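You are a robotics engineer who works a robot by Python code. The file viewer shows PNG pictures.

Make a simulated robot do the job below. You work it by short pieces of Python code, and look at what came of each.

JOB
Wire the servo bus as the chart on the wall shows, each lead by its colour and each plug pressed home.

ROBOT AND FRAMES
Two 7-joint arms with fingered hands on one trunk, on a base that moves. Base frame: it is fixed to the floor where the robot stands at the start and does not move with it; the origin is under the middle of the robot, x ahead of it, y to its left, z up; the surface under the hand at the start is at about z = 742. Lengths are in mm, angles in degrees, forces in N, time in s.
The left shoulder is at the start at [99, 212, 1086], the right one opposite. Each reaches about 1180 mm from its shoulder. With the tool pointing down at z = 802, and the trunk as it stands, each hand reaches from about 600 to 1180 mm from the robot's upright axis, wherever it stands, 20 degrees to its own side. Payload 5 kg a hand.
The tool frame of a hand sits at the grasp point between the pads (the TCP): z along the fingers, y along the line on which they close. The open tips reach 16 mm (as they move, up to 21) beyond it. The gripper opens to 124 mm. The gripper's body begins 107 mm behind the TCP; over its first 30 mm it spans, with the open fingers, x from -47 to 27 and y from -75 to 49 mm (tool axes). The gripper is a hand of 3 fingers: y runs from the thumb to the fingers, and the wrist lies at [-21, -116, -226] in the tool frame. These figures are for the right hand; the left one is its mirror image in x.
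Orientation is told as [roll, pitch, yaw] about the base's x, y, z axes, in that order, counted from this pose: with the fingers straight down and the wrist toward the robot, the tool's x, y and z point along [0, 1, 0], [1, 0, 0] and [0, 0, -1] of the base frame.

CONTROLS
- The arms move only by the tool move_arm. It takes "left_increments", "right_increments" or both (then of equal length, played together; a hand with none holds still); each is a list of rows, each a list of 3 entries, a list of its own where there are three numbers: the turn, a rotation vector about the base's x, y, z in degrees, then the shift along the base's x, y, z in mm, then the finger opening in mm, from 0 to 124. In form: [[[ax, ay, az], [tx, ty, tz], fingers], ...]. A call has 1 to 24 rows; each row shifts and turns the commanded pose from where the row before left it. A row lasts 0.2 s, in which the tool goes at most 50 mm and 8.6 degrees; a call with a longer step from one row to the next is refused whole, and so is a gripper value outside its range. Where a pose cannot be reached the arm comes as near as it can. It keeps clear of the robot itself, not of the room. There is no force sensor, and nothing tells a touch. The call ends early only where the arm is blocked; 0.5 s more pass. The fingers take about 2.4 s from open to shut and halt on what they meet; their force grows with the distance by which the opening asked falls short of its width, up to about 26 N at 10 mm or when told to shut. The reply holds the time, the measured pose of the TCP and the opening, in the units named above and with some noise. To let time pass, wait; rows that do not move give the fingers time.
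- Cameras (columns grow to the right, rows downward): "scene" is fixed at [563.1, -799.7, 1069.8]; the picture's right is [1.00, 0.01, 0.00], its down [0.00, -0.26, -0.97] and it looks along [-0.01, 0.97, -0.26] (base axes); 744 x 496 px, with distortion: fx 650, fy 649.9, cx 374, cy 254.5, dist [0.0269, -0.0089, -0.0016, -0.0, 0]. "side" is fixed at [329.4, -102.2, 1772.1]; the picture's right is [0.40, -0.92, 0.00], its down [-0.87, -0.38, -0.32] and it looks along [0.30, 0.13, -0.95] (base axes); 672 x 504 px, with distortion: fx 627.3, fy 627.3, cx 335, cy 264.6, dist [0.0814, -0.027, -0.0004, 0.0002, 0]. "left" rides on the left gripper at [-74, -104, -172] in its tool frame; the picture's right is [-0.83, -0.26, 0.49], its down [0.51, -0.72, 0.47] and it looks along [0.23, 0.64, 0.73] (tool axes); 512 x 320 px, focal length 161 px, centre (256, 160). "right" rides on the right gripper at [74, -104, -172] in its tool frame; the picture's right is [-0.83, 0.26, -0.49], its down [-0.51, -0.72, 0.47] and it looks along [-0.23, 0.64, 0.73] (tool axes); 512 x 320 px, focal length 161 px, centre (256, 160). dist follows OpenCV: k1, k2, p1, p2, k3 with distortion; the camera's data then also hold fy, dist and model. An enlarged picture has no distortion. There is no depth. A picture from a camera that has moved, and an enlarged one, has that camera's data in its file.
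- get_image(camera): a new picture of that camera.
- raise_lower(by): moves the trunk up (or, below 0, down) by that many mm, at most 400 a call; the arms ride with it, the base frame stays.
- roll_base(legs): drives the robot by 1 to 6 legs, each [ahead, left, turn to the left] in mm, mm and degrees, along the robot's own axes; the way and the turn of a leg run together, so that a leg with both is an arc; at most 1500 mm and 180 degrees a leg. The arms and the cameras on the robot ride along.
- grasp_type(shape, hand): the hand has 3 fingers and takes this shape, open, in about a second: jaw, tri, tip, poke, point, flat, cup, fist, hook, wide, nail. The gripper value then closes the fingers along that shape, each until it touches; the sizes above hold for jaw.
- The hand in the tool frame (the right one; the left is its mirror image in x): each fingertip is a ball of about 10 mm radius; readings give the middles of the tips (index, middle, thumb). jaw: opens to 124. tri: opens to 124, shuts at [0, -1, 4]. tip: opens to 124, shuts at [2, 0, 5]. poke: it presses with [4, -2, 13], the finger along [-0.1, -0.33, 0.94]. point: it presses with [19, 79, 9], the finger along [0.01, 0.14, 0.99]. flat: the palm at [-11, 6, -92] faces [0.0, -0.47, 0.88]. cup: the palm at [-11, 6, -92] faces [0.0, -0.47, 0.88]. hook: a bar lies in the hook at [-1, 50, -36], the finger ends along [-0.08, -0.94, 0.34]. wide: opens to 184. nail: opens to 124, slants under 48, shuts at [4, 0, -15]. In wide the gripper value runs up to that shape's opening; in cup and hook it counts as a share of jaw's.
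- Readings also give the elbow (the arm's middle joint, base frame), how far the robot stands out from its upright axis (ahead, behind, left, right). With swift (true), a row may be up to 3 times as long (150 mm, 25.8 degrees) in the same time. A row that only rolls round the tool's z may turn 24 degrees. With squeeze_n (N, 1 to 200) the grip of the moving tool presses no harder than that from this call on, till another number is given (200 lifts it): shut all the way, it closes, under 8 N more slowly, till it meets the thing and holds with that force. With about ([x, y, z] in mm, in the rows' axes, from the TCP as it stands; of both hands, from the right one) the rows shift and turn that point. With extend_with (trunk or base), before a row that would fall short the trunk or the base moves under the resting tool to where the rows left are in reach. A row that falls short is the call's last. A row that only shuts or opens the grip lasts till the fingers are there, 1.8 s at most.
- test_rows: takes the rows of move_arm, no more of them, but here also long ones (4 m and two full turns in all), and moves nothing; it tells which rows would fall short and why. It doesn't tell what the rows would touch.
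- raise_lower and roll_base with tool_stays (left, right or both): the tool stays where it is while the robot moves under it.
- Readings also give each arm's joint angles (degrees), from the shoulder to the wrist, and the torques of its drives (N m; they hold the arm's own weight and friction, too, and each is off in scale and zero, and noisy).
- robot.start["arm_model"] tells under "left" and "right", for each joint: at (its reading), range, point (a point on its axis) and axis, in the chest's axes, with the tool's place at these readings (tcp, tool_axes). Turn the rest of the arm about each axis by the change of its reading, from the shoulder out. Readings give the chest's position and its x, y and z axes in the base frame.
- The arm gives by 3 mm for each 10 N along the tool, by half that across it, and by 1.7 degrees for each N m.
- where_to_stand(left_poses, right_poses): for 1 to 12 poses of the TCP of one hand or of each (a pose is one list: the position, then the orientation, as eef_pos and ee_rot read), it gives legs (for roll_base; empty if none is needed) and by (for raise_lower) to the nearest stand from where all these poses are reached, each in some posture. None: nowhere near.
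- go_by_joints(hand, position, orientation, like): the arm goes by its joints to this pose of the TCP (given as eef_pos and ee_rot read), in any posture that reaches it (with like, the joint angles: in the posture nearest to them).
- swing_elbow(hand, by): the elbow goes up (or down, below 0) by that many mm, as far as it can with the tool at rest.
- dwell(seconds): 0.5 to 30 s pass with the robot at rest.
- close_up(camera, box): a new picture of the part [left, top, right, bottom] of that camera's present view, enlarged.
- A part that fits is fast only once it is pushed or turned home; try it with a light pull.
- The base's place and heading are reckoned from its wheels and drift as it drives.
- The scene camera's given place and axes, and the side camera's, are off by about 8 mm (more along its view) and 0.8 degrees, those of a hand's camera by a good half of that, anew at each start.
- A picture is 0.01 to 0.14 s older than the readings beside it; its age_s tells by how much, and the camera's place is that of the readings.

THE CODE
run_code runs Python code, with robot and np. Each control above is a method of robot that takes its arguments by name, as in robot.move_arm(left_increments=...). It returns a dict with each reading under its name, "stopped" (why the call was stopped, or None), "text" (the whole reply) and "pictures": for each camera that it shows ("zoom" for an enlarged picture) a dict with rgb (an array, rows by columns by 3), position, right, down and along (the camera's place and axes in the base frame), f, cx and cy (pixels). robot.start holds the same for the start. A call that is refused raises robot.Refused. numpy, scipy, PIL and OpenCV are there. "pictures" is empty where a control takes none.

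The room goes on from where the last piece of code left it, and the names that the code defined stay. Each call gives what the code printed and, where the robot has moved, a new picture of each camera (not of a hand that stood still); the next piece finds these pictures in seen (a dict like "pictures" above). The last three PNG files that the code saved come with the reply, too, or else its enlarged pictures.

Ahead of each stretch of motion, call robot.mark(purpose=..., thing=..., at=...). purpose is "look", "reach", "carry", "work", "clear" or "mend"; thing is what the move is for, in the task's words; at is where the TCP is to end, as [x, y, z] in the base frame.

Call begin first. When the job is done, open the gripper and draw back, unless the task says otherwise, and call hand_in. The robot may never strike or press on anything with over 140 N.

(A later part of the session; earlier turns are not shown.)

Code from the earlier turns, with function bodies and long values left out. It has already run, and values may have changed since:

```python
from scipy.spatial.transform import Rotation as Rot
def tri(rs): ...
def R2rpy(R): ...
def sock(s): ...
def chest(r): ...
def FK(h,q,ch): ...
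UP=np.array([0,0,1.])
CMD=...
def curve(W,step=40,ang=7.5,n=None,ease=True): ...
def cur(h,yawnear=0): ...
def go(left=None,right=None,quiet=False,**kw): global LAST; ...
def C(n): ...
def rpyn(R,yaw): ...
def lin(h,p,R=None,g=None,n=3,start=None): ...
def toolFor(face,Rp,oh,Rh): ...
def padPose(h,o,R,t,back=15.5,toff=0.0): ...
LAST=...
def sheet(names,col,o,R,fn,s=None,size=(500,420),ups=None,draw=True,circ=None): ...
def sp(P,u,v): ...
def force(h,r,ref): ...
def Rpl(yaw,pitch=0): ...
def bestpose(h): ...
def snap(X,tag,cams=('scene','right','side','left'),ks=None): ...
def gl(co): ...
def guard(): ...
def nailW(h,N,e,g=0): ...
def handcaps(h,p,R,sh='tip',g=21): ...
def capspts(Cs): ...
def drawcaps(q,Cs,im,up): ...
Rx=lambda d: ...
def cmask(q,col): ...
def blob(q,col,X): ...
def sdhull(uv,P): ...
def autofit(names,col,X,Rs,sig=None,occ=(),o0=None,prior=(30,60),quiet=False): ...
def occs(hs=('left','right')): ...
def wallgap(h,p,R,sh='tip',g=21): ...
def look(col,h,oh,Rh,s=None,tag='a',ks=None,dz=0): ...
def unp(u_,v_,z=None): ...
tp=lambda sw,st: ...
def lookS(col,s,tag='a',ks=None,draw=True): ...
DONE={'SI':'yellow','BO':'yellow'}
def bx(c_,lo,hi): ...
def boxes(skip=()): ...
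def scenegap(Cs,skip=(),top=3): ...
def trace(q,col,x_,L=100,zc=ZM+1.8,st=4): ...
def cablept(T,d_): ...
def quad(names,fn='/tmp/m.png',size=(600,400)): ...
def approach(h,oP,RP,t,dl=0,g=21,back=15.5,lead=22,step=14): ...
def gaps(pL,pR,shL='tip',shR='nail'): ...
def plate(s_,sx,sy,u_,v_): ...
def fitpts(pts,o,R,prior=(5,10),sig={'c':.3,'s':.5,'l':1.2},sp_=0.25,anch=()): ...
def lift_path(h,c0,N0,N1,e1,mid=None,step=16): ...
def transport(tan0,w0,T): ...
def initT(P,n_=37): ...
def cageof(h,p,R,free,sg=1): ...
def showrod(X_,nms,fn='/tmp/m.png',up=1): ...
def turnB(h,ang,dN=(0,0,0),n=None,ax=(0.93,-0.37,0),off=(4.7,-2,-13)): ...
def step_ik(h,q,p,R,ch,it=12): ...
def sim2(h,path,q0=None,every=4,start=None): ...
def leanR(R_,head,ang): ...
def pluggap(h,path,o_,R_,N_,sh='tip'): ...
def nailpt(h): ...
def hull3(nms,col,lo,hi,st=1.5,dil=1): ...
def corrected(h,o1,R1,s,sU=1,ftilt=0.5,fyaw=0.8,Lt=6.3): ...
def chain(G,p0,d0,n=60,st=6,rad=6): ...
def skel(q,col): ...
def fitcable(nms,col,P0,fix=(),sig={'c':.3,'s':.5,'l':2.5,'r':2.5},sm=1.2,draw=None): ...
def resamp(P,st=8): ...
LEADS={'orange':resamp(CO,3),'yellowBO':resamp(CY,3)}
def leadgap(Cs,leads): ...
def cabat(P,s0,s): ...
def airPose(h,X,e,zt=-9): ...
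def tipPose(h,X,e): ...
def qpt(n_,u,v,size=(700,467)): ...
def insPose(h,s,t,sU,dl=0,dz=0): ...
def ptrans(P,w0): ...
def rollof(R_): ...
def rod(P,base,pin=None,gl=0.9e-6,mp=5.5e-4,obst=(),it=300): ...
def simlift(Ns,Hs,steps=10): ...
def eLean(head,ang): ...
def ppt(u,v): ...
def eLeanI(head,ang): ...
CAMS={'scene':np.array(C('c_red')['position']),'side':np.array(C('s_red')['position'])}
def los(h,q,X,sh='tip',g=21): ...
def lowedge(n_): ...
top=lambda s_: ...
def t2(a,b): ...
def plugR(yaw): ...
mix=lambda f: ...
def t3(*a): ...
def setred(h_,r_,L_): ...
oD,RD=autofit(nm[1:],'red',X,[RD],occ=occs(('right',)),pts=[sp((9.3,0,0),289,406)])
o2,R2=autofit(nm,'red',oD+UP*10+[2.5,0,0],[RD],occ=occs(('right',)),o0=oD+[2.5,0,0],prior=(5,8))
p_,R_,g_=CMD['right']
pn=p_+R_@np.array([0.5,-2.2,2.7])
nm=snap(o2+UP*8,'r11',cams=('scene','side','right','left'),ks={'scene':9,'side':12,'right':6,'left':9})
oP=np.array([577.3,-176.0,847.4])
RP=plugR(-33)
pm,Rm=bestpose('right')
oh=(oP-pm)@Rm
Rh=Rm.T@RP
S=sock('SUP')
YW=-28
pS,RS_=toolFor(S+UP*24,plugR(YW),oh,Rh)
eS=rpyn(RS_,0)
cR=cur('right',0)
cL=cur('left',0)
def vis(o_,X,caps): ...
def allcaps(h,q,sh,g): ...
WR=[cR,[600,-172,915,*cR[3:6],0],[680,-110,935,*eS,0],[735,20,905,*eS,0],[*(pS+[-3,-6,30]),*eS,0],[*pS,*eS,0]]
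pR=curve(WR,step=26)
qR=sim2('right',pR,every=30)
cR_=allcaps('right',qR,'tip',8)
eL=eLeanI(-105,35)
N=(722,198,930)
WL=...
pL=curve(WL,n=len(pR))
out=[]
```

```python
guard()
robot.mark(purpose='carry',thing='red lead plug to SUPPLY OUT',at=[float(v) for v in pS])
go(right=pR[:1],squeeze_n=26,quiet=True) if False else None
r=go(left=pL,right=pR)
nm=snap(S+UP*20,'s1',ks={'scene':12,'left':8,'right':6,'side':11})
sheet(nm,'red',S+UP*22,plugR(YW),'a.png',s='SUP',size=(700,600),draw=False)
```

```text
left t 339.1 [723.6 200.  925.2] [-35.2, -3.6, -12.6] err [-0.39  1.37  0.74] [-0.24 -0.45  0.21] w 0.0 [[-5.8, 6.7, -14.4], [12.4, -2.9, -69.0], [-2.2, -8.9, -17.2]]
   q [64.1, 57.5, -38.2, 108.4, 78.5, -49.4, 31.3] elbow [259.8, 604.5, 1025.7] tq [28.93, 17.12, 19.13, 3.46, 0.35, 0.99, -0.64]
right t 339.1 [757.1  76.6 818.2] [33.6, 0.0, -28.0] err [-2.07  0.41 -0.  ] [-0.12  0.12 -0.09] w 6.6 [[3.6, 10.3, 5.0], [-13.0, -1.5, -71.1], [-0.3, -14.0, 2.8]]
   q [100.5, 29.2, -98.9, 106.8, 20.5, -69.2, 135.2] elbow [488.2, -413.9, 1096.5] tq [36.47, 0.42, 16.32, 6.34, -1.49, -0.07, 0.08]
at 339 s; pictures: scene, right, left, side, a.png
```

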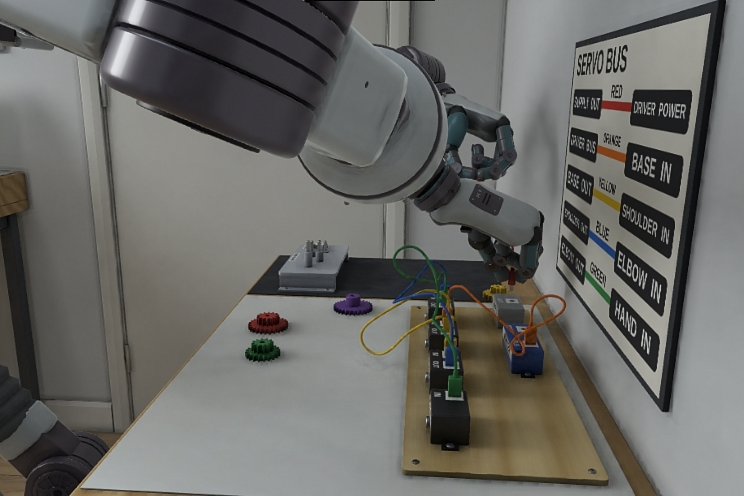

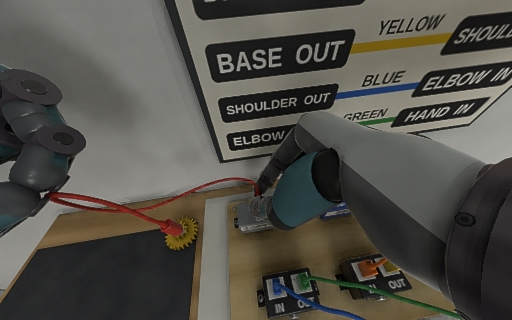

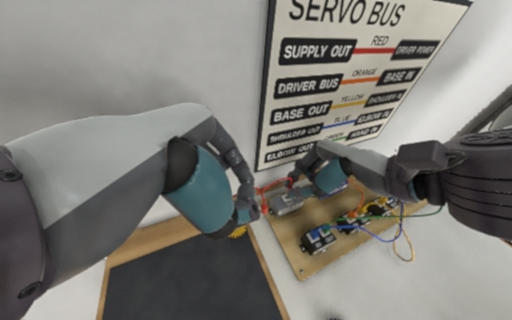

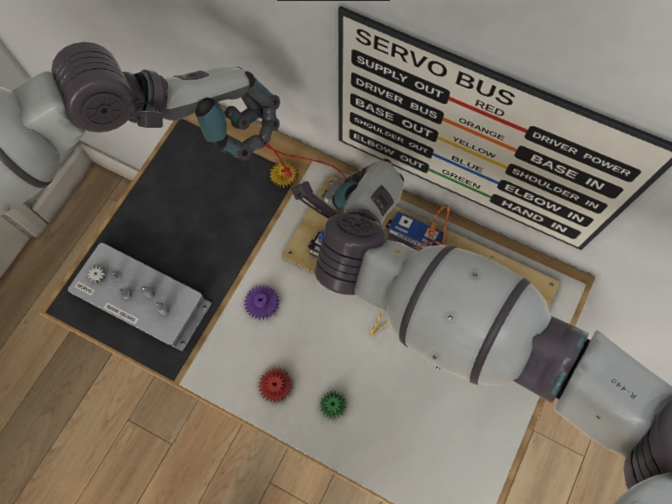

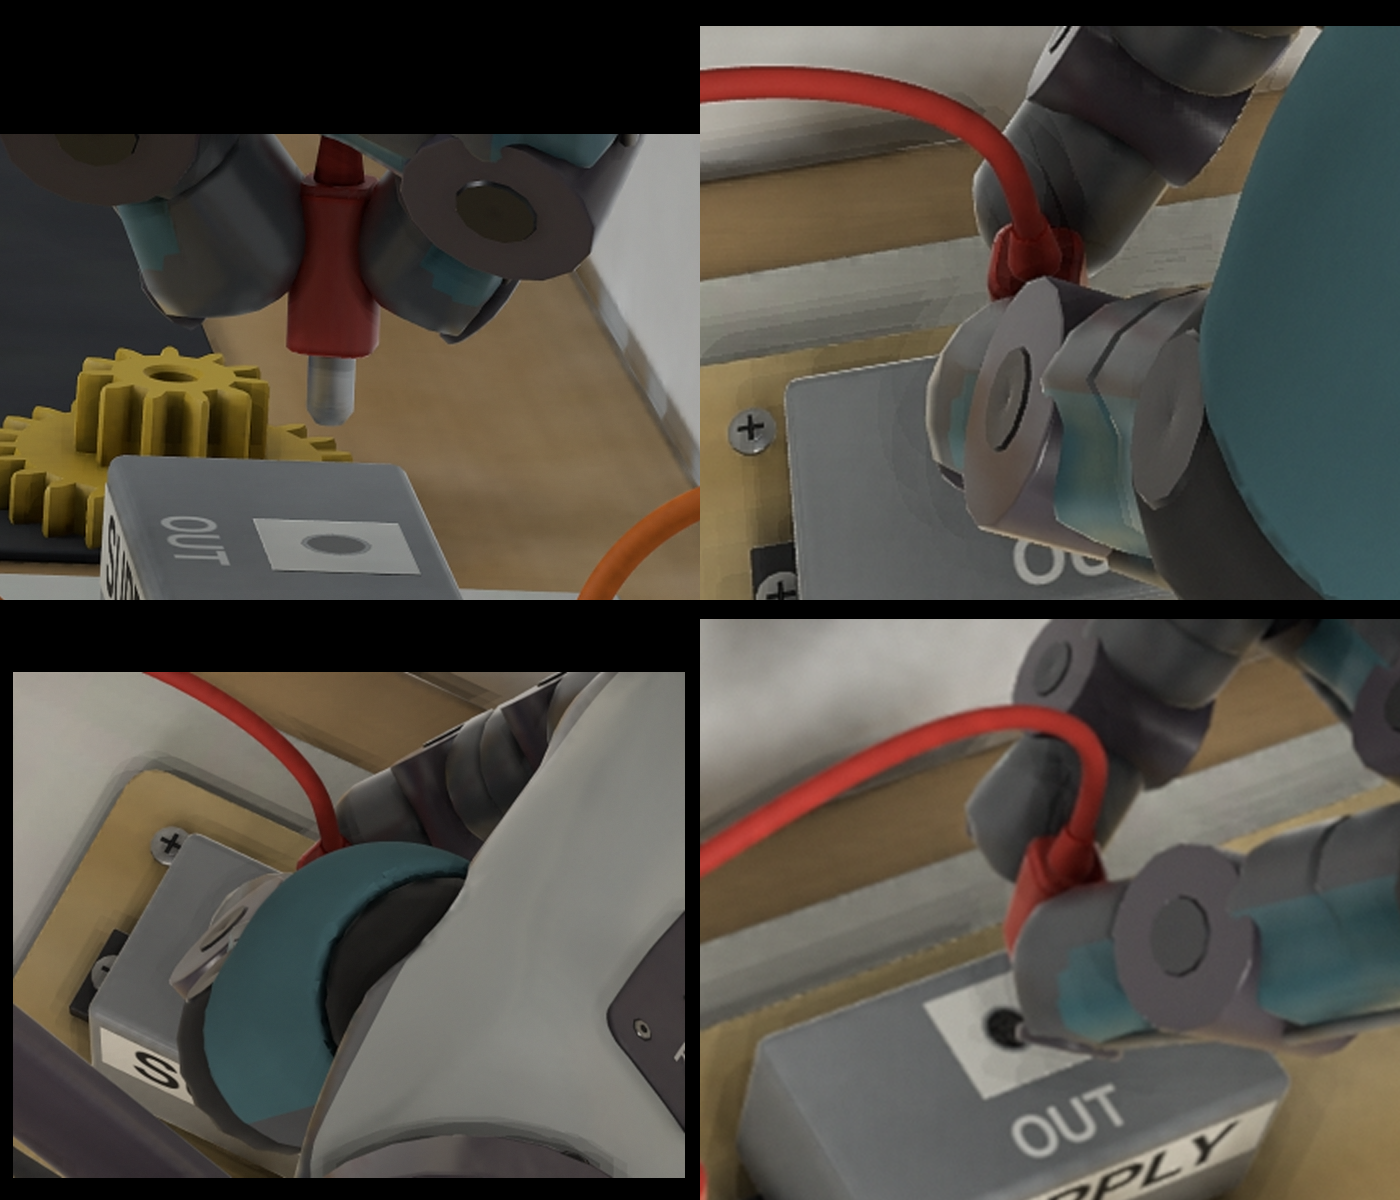

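```python
guard()
def hole(s_,u_,v_): q,_,uv=sp(None,u_,v_); return (q,sock(s_),uv)
def relR(o,R,s_): tip=o+R[:,0]*9.3; print('tip-socket',(tip-sock(s_)).round(2),'tilt deg',np.degrees(R[:2,0]).round(1))
BE=(-26.8,0,0); BB=(-19.8,0,0)
pts=[sp((9.3,0,0),330,422),sp((0,0,0),332,345),sp(BB,339,180),sp(BE,1080,838),sp(BB,1063,869),sp(BE,1031,232),sp(BB,1037,263),sp(BE,330,846)]
anch=[hole('SUP',335.5,543),hole('SUP',1003,1028)]
o1,R1=fitpts(pts,S+UP*24,plugR(YW),prior=(3,5),anch=anch); relR(o1,R1,'SUP')
sheet(nm,'red',o1,R1,'a.png',s='SUP',size=(700,600),draw=True)
```

```text
res mm [ 0.  -0.1 -0.   0.  -0.4  0.2 -0.5 -0.1  0.2 -0.2  0.1 -0.  -0.1  0.  -0.   0.1  0.1  0.   0.1  0.4] shifts [ 0.2 -0.2 -0.7  1.1  0.7  0.1  0.  -0.4] sd [0.3 0.7 0.3 1.6 0.8 5. ]
tip-socket [-1.25  1.75 14.41] tilt deg [ 2.3 -1. ]
at 339 s; pictures: a.png
```

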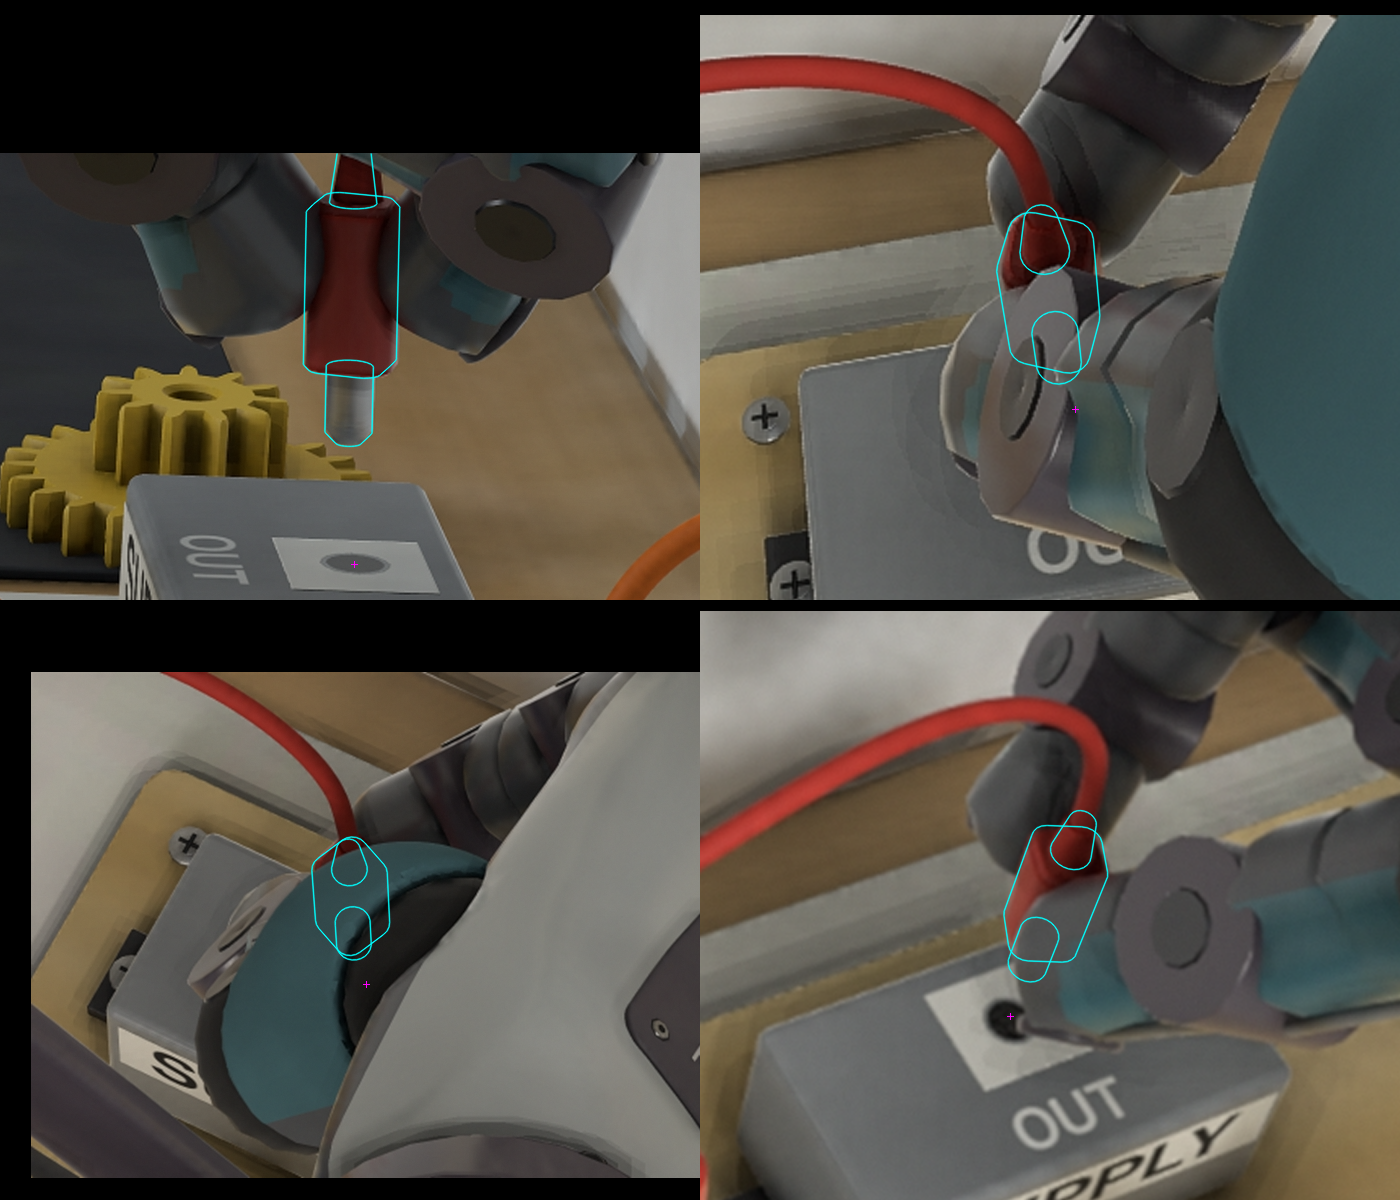

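```python
guard()
def corrR(h,o1,R1,s_,f=0.5):
    p0,Rt,_=CMD[h]; tip=o1+R1[:,0]*9.3; dR=Rot.from_rotvec(np.cross(R1[:,0],-UP)*f).as_matrix(); return sock(s_)-UP*9.3+dR@(p0-tip),dR@Rt
pf,Rt=corrR('right',o1,R1,'SUP'); pf=pf+[-0.4,0.2,0]; print(pf,R2rpy(Rt))
robot.mark(purpose='work',thing='red lead plug into SUPPLY OUT',at=[float(v) for v in pf])
r=go(right=lin('right',pf+UP*(9.3+1.8),Rt,0.,n=3),squeeze_n=26); ref=r['right_joint torques']
nm=snap(S+UP*12,'s2',ks={'scene':16,'left':9,'right':6,'side':11})
sheet(nm,'red',S+UP*11,plugR(YW),'a.png',s='SUP',size=(700,600),draw=False)
```

```text
[760.54  74.4  794.43] [ 33.7    1.21 -27.91]
right t 340.2 [759.4  74.6 804.5] [33.7, 1.2, -28.0] err [-1.14  0.2  -1.03] [ 0.   -0.01 -0.09] w 4.6 [[3.6, 10.3, 5.0], [-13.0, -1.5, -71.1], [-0.3, -12.4, 3.0]]
   q [100.1, 29.2, -99.5, 105.7, 20.9, -67.5, 135.6] elbow [486.0, -412.6, 1091.5] tq [37.28, 0.53, 16.26, 6.34, -1.46, -0.26, 0.13]
at 340 s; pictures: scene, right, side, a.png
```

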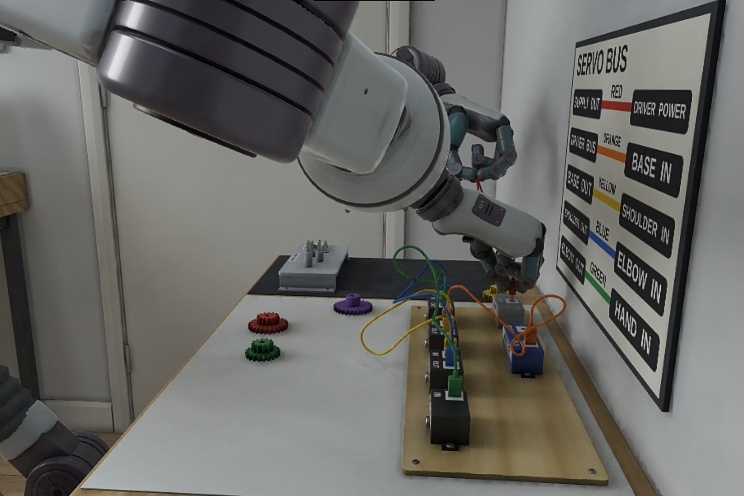

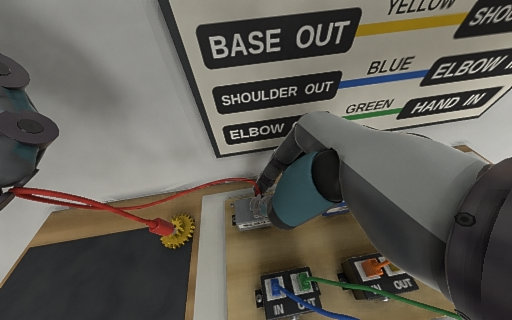

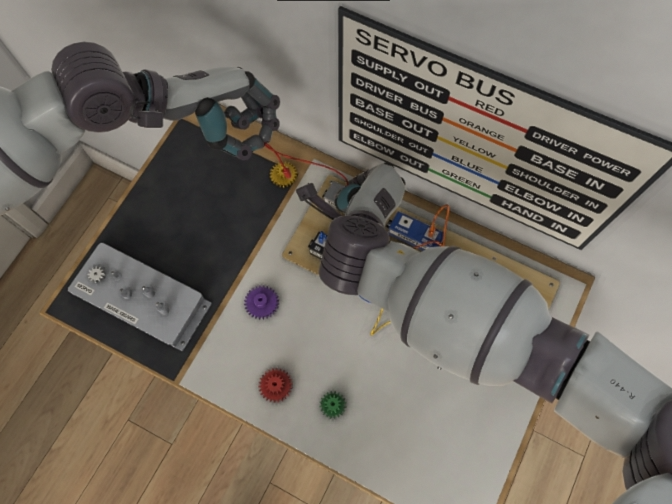

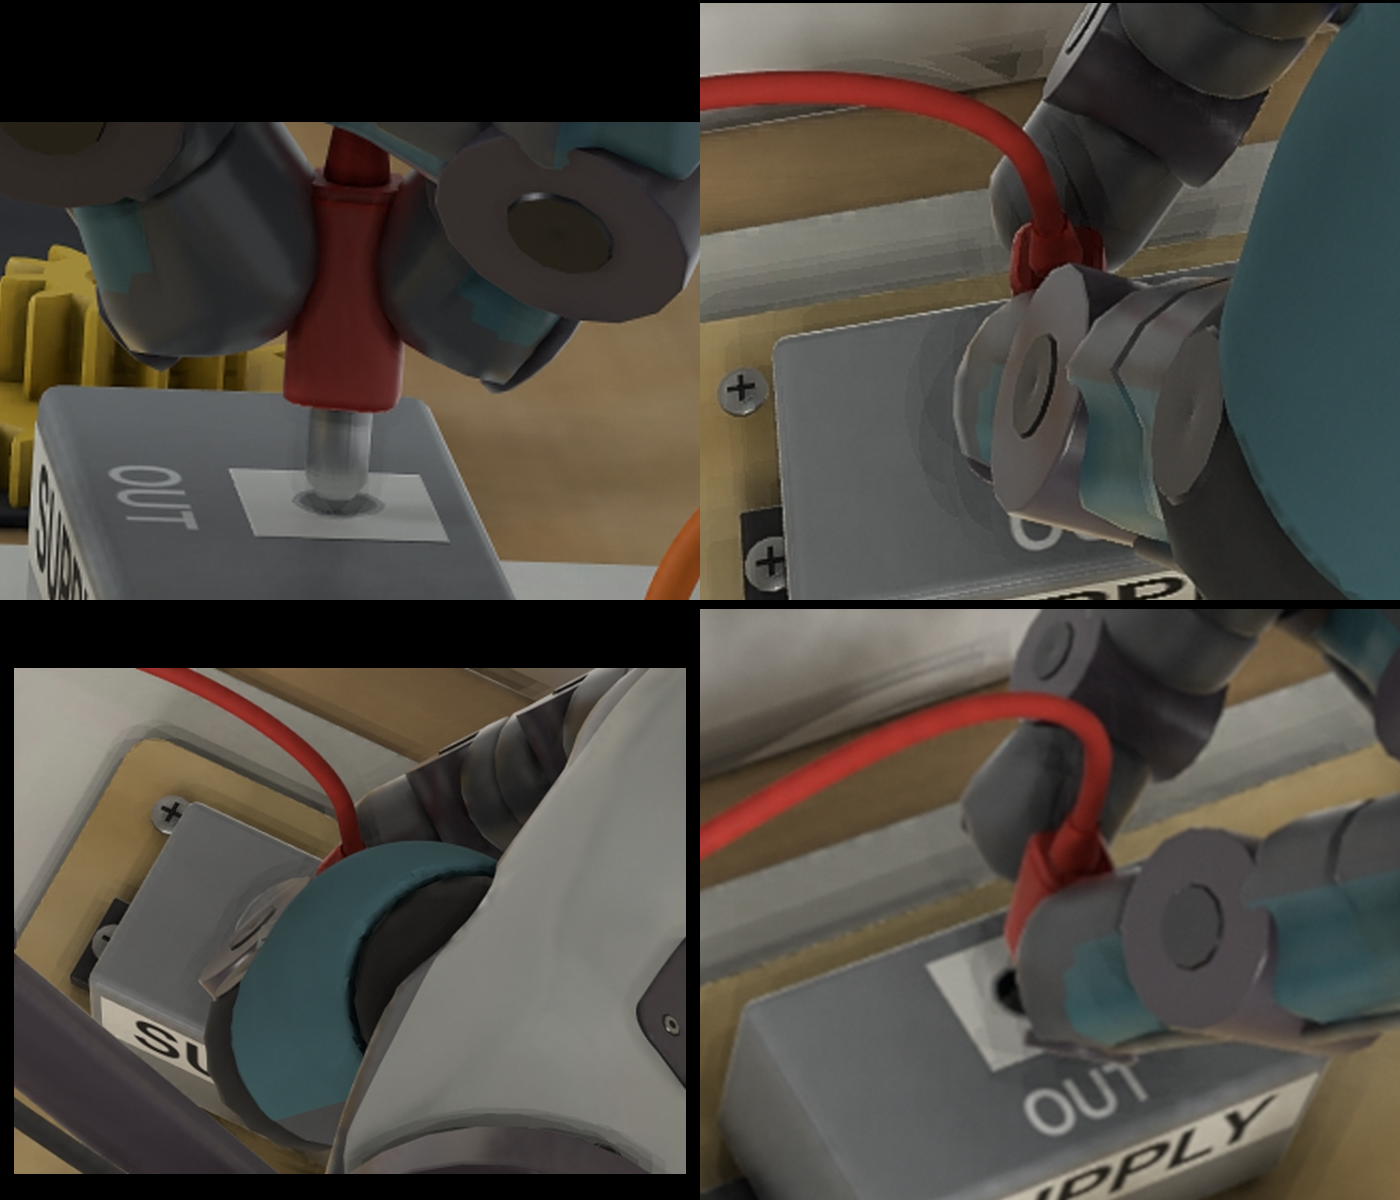

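```python
guard()
pts=[sp((9.3,0,0),337,496),sp((0,0,0),342,393),sp(BB,356,178),sp(BE,1080,830),sp(BB,1064,861),sp(BE,1049,227),sp(BB,1055,258),sp(BE,350,846)]
anch=[hole('SUP',339,503),hole('SUP',1013,993)]
o1,R1=fitpts(pts,S+UP*10.5,plugR(YW),prior=(3,5),anch=anch); relR(o1,R1,'SUP')
d_=(o1+R1[:,0]*9.3-S); p0,Rt,_=CMD['right']
sh=-np.r_[d_[:2]*[1,.7],0]; pf=p0+sh-UP*(d_[2]+9.3); print(sh,pf)
if np.linalg.norm(sh)<1.5:
    r=go(right=[(pf+UP*z_,Rt,0.) for z_ in(9.3,7.5,5.5,3.5)]); print(force('right',r,ref))
    nm=snap(S+UP*10,'s3',cams=('scene','left'),ks={'scene':16,'left':9})
    sheet(nm,'red',S+UP*4,plugR(YW),'a.png',s='SUP',size=(700,600),draw=False)
```

```text
res mm [ 0.  -0.2  0.   0.1 -0.3  0.2 -0.4 -0.3  0.2  0.   0.  -0.1 -0.1  0.1 -0.   0.1 -0.  -0.   0.1  0.2] shifts [ 0.2 -0.1 -1.   1.1  0.8  0.2  0.1 -0.8] sd [0.3 0.7 0.3 1.6 0.7 5. ]
tip-socket [-0.35 -0.76  1.11] tilt deg [ 0.6 -1.3]
[ 0.35  0.53 -0.  ] [760.9   74.93 795.13]
right t 341.3 [759.   74.3 800.2] [33.7, 1.2, -28.0] err [-1.9  -0.63  1.57] [ 0.   -0.01 -0.09] w 4.6 [[2.2, 9.4, 5.4], [-13.0, -1.5, -71.1], [0.7, -12.9, 2.5]]
   q [99.6, 29.2, -99.5, 105.2, 20.4, -67.1, 135.5] elbow [487.2, -414.2, 1087.8] tq [35.67, 1.83, 14.83, 5.72, -1.03, -0.46, -0.03]
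[0.44 1.48 1.99]
at 341 s; pictures: scene, right, side, a.png
```

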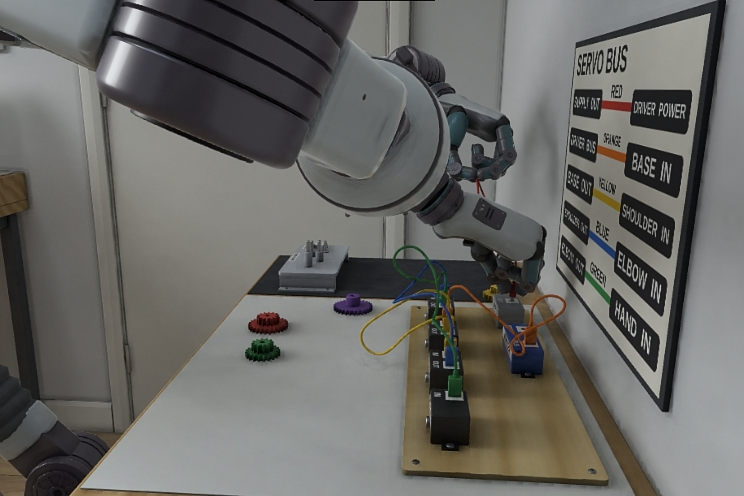

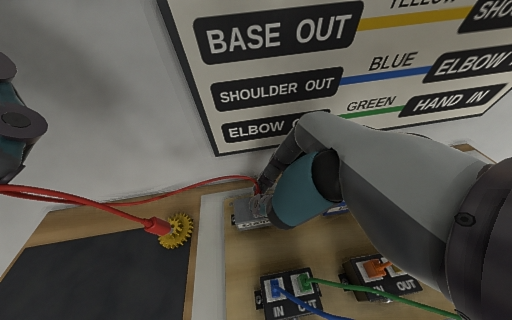

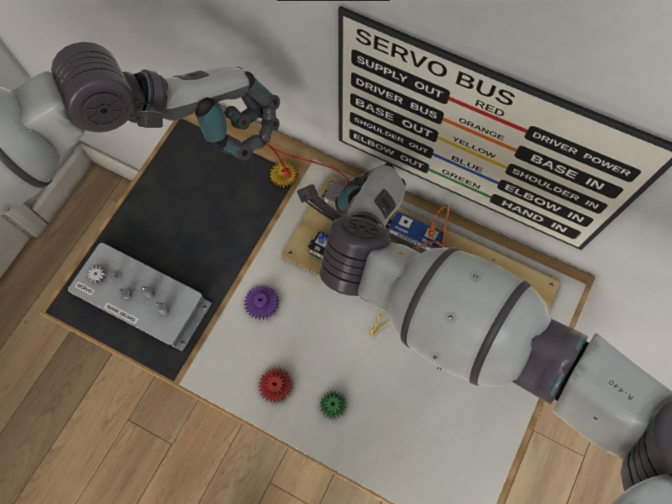

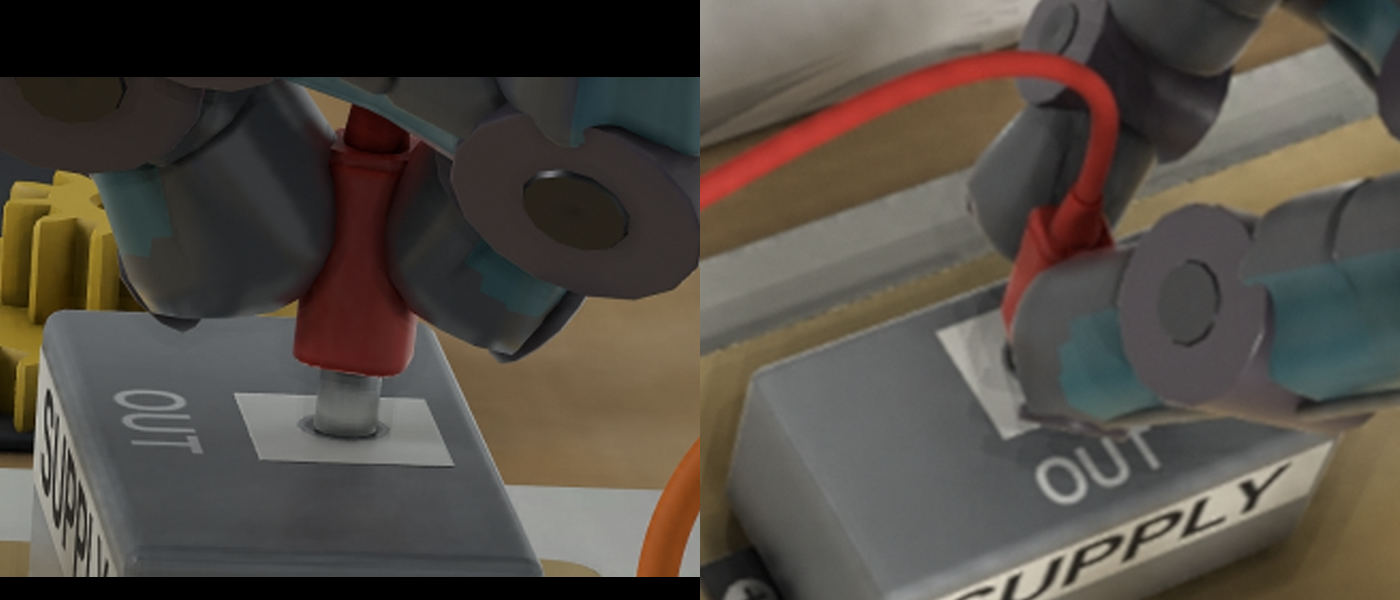

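```python
guard()
pf=pf+[-0.5,0,0]
r=go(right=[(pf+UP*z_,Rt,0.) for z_ in(1,-1.5,-4,-6.5,-8.5)]); print(force('right',r,ref))
nm=snap(S+UP*10,'s4',cams=('scene','left'),ks={'scene':16,'left':9})
sheet(nm,'red',S+UP*4,plugR(YW),'a.png',s='SUP',size=(700,600),draw=False)
```

```text
right t 342.6 [759.1  73.9 793. ] [33.9, 1.1, -27.9] err [-1.3  -1.03  6.37] [ 0.13 -0.19  0.01] w 4.9 [[2.9, 10.3, 4.6], [-13.0, -1.5, -71.1], [1.9, -13.6, 2.8]]
   q [98.7, 29.1, -99.3, 104.6, 19.4, -66.6, 135.6] elbow [482.6, -412.2, 1085.2] tq [29.38, 2.06, 9.93, 3.75, 0.09, -0.74, -0.44]
[-1.54 -0.12 12.25]
at 343 s; pictures: scene, right, side, a.png
```

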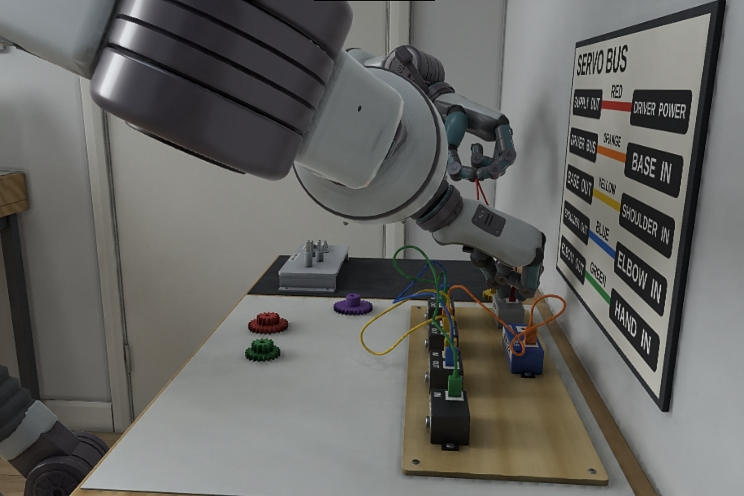

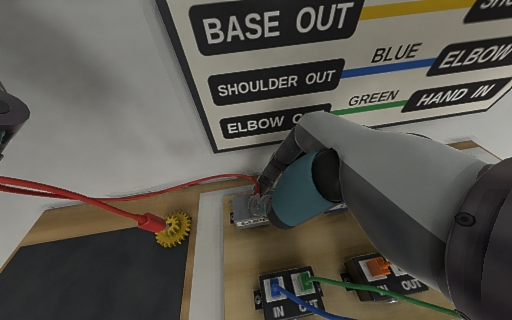

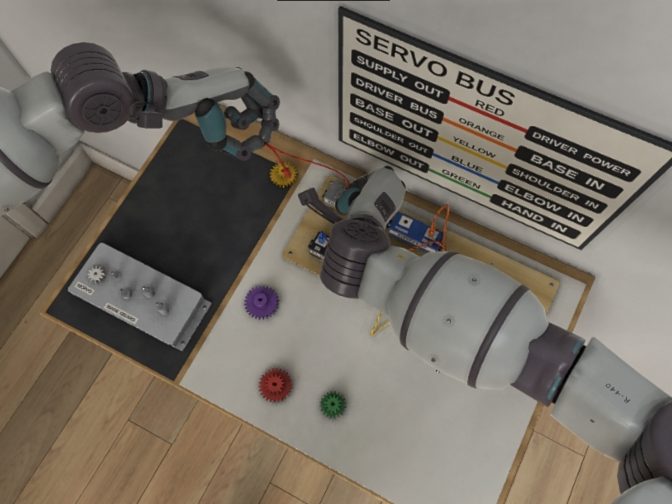

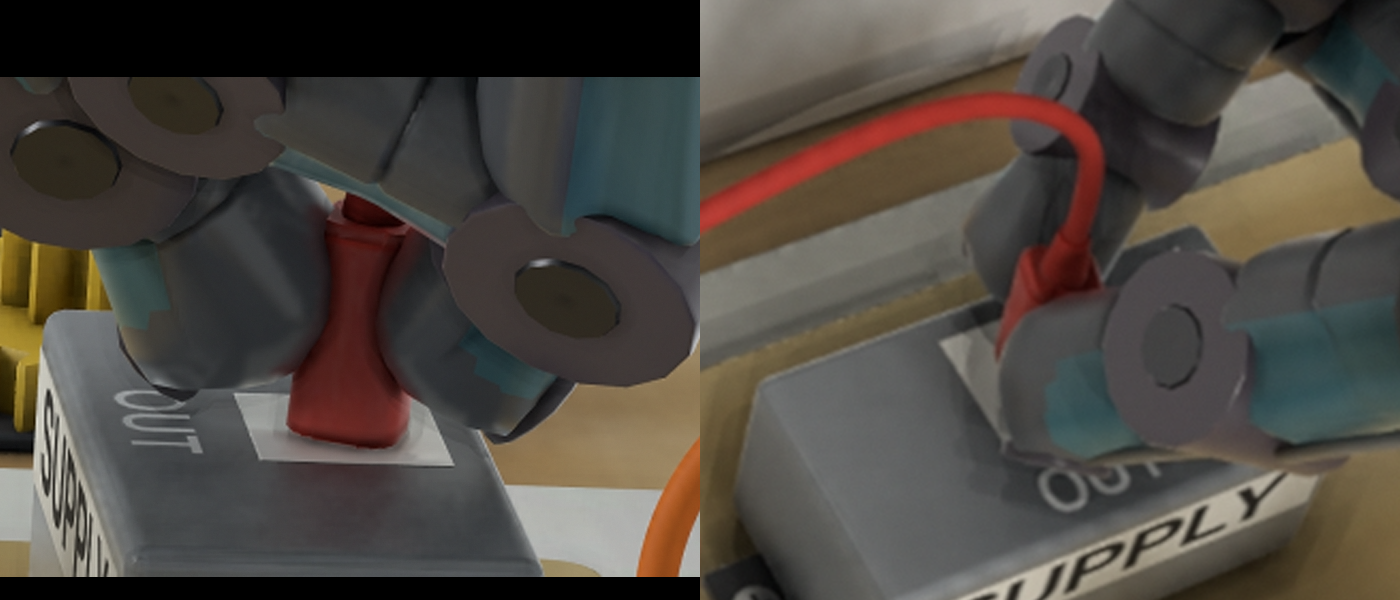

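```python
guard()
robot.mark(purpose='work',thing='red lead plug in SUPPLY OUT: light pull',at=[float(v) for v in pf+UP*2])
r=go(right=[(pf+UP*z_,Rt,0.) for z_ in(-4,0,2)]); print(force('right',r,ref))
nm=snap(S+UP*10,'s5',cams=('scene','left'),ks={'scene':16,'left':9})
sheet(nm,'red',S+UP*4,plugR(YW),'a.png',s='SUP',size=(700,600),draw=False)
def lowred(n_):
    m=cmask(C(n_),'red'); m[:,:250]=0; m[:,500:]=0; ys,xs_=np.nonzero(m); return np.percentile(ys,99.7)
print(lowred('c_s4'),lowred('c_s5'))
```

```text
right t 343.6 [760.6  74.7 795. ] [33.4, 1.2, -27.9] err [ 0.2  -0.23 -2.13] [-0.26  0.13  0.02] w 4.6 [[2.9, 10.3, 4.6], [-13.0, -1.5, -71.1], [1.7, -13.2, 2.7]]
   q [99.3, 28.9, -99.7, 104.8, 20.2, -67.0, 135.7] elbow [484.3, -411.4, 1084.6] tq [41.88, 0.52, 20.27, 6.97, -2.35, -0.05, 0.33]
[-0.3   0.58 -6.71]
369.0 365.0
at 344 s; pictures: scene, side, a.png
```

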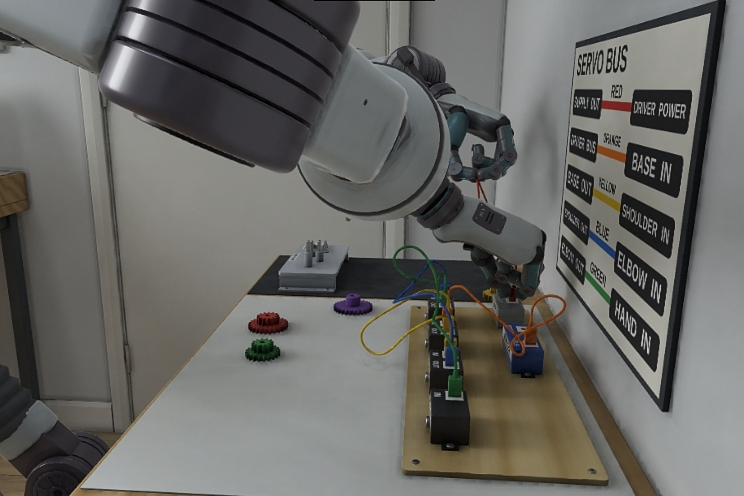

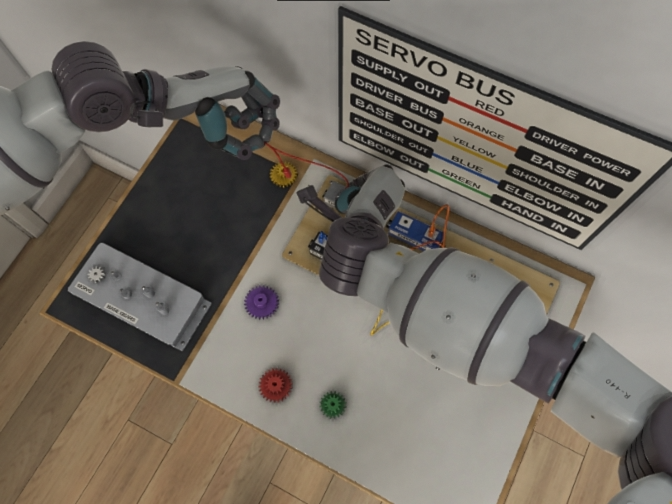

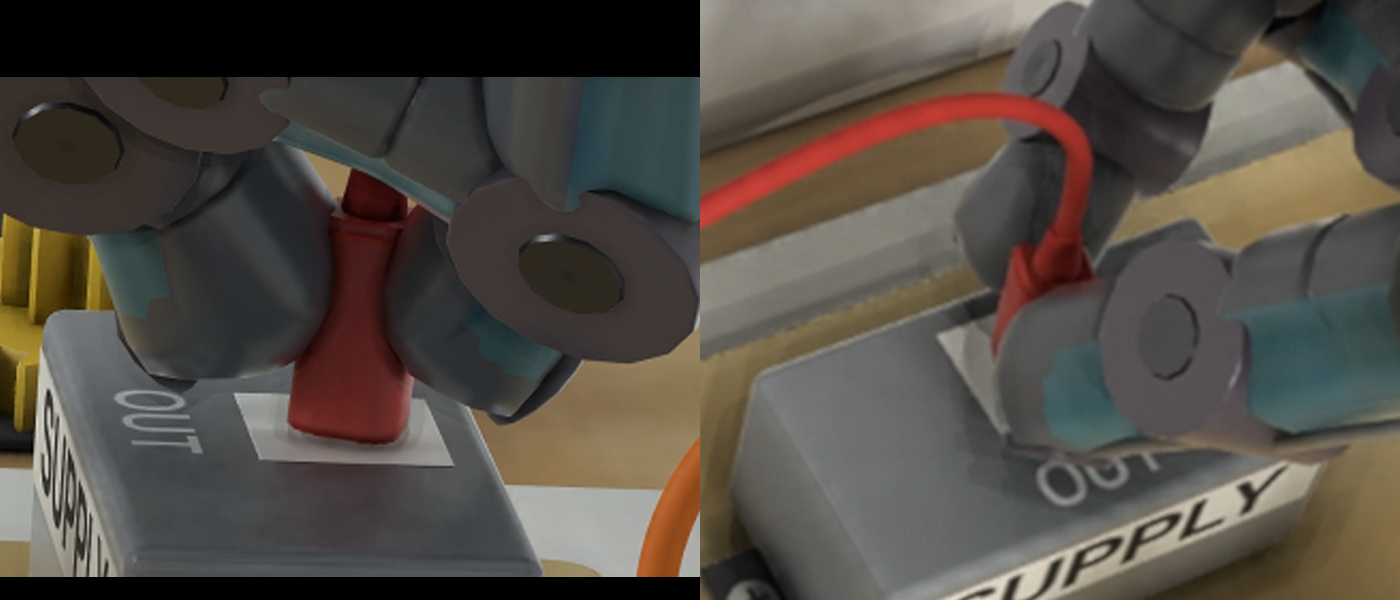

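```python
guard()
DONE['SUP']='red'
nm=snap(np.array([722,165,860.]),'t1',cams=('side','right','left'),ks={'side':5,'right':2.2,'left':2.5}); quad(nm,'b.png',size=(700,467)); print(nailpt('left'))
```

```text
[722.34 200.28 933.27]
at 344 s; pictures: b.png
```

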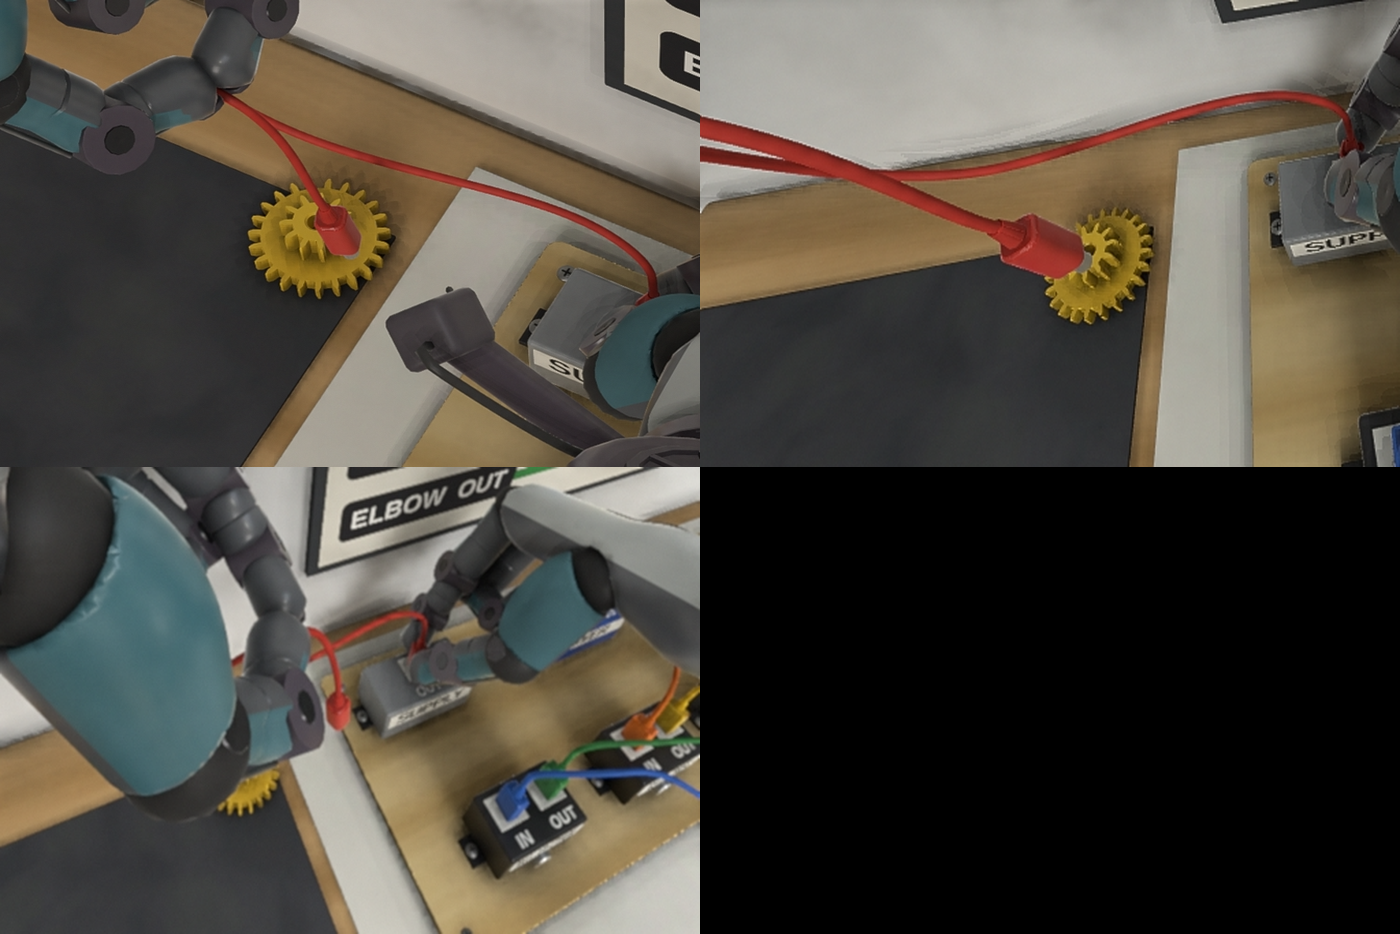

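```python
guard()
X,e_=tri([qpt('s_t1',340,232),qpt('r_t1',1042,245),qpt('l_t1',339,708)]); print(X,e_)
nm=snap(X,'t2',cams=('side','right','left'),ks={'side':14,'right':5,'left':9})
oD,RD=autofit(nm,'red',X,[Rpl(-105,78),Rpl(-105,78)@Rx(25),Rpl(-105,78)@Rx(-25)])
print(RD.round(2),oD-nailpt('left'),'w yaw',np.degrees(np.arctan2(RD[1,1],RD[0,1])),'pitch',np.degrees(np.arcsin(-RD[2,0])))
sheet(nm,'red',oD,RD,'a.png',size=(600,400),ups=[1,1,1])
for yw in(-6,-12,-18):
    for t_ in(60,66,72):
        p_,R_=padPose('right',sock('POW'),plugR(yw),t_,back=14.3); Co=handcaps('right',p_,R_,'tip',10); p_=p_-UP*2
        print('R',yw,t_,leadgap(Co,LEADS)[:2],scenegap(Co,top=3),wallgap('right',p_,R_,'tip',18))
```

```text
[723.32 169.94 854.47] [0.5517430983534626, 0.40815621506885635, 0.2264081354457982]
fit [723.52 168.7  845.6 ] [-71.8  80.4   1.4] cost [np.float64(9.5), np.float64(9.6), np.float64(9.6)] n [('s_t2', 80), ('r_t2', 71), ('l_t2', 74)] shifts [ 0.2 -0.3  0.8  0.6 -0.6  1.2] sd [0.7 0.8 1.1 0.6 0.7 2.4]
[[ 0.05  0.96  0.29]
 [-0.16  0.29 -0.94]
 [-0.99  0.    0.17]] [  1.18 -31.58 -87.67] w yaw 16.89101539176682 pitch 80.44287651257815
R -6 60 [(-5, 'oloop', 'mid3'), (11, 'orange', 'thenar')] [(4, 'drv', 'th2'), (8, 'bBUS', 'mid2'), (8, 'wall', 'mid1')] 8.0
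R -6 66 [(-1, 'oloop', 'mid3'), (13, 'orange', 'thenar')] [(5, 'drv', 'th2'), (8, 'wall', 'mid1'), (12, 'bBUS', 'mid2')] 8.0
R -6 72 [(3, 'oloop', 'mid2'), (15, 'orange', 'thenar')] [(5, 'drv', 'idx3'), (8, 'wall', 'mid1'), (17, 'bBUS', 'mid2')] 8.0
R -12 60 [(-8, 'oloop', 'mid1'), (9, 'orange', 'thenar')] [(4, 'drv', 'th2'), (6, 'bBUS', 'mid2'), (12, 'pBUS', 'mid2')] 11.0
R -12 66 [(-3, 'oloop', 'mid1'), (12, 'orange', 'thenar')] [(5, 'drv', 'th2'), (10, 'bBUS', 'mid2'), (12, 'wall', 'mid1')] 10.0
R -12 72 [(1, 'oloop', 'mid2'), (15, 'orange', 'thenar')] [(5, 'drv', 'idx3'), (11, 'wall', 'mid1'), (15, 'bBUS', 'mid2')] 10.0
R -18 60 [(-13, 'oloop', 'mid1'), (7, 'orange', 'thenar')] [(4, 'bBUS', 'mid2'), (4, 'drv', 'th2'), (11, 'pBUS', 'mid2')] 13.0
R -18 66 [(-9, 'oloop', 'mid1'), (11, 'orange', 'thenar')] [(5, 'drv', 'th2'), (9, 'bBUS', 'mid2'), (15, 'wall', 'idx1')] 12.0
R -18 72 [(-4, 'oloop', 'mid1'), (15, 'orange', 'thenar')] [(5, 'drv', 'idx3'), (13, 'bBUS', 'mid2'), (14, 'wall', 'idx1')] 11.0
at 344 s; pictures: a.png
```

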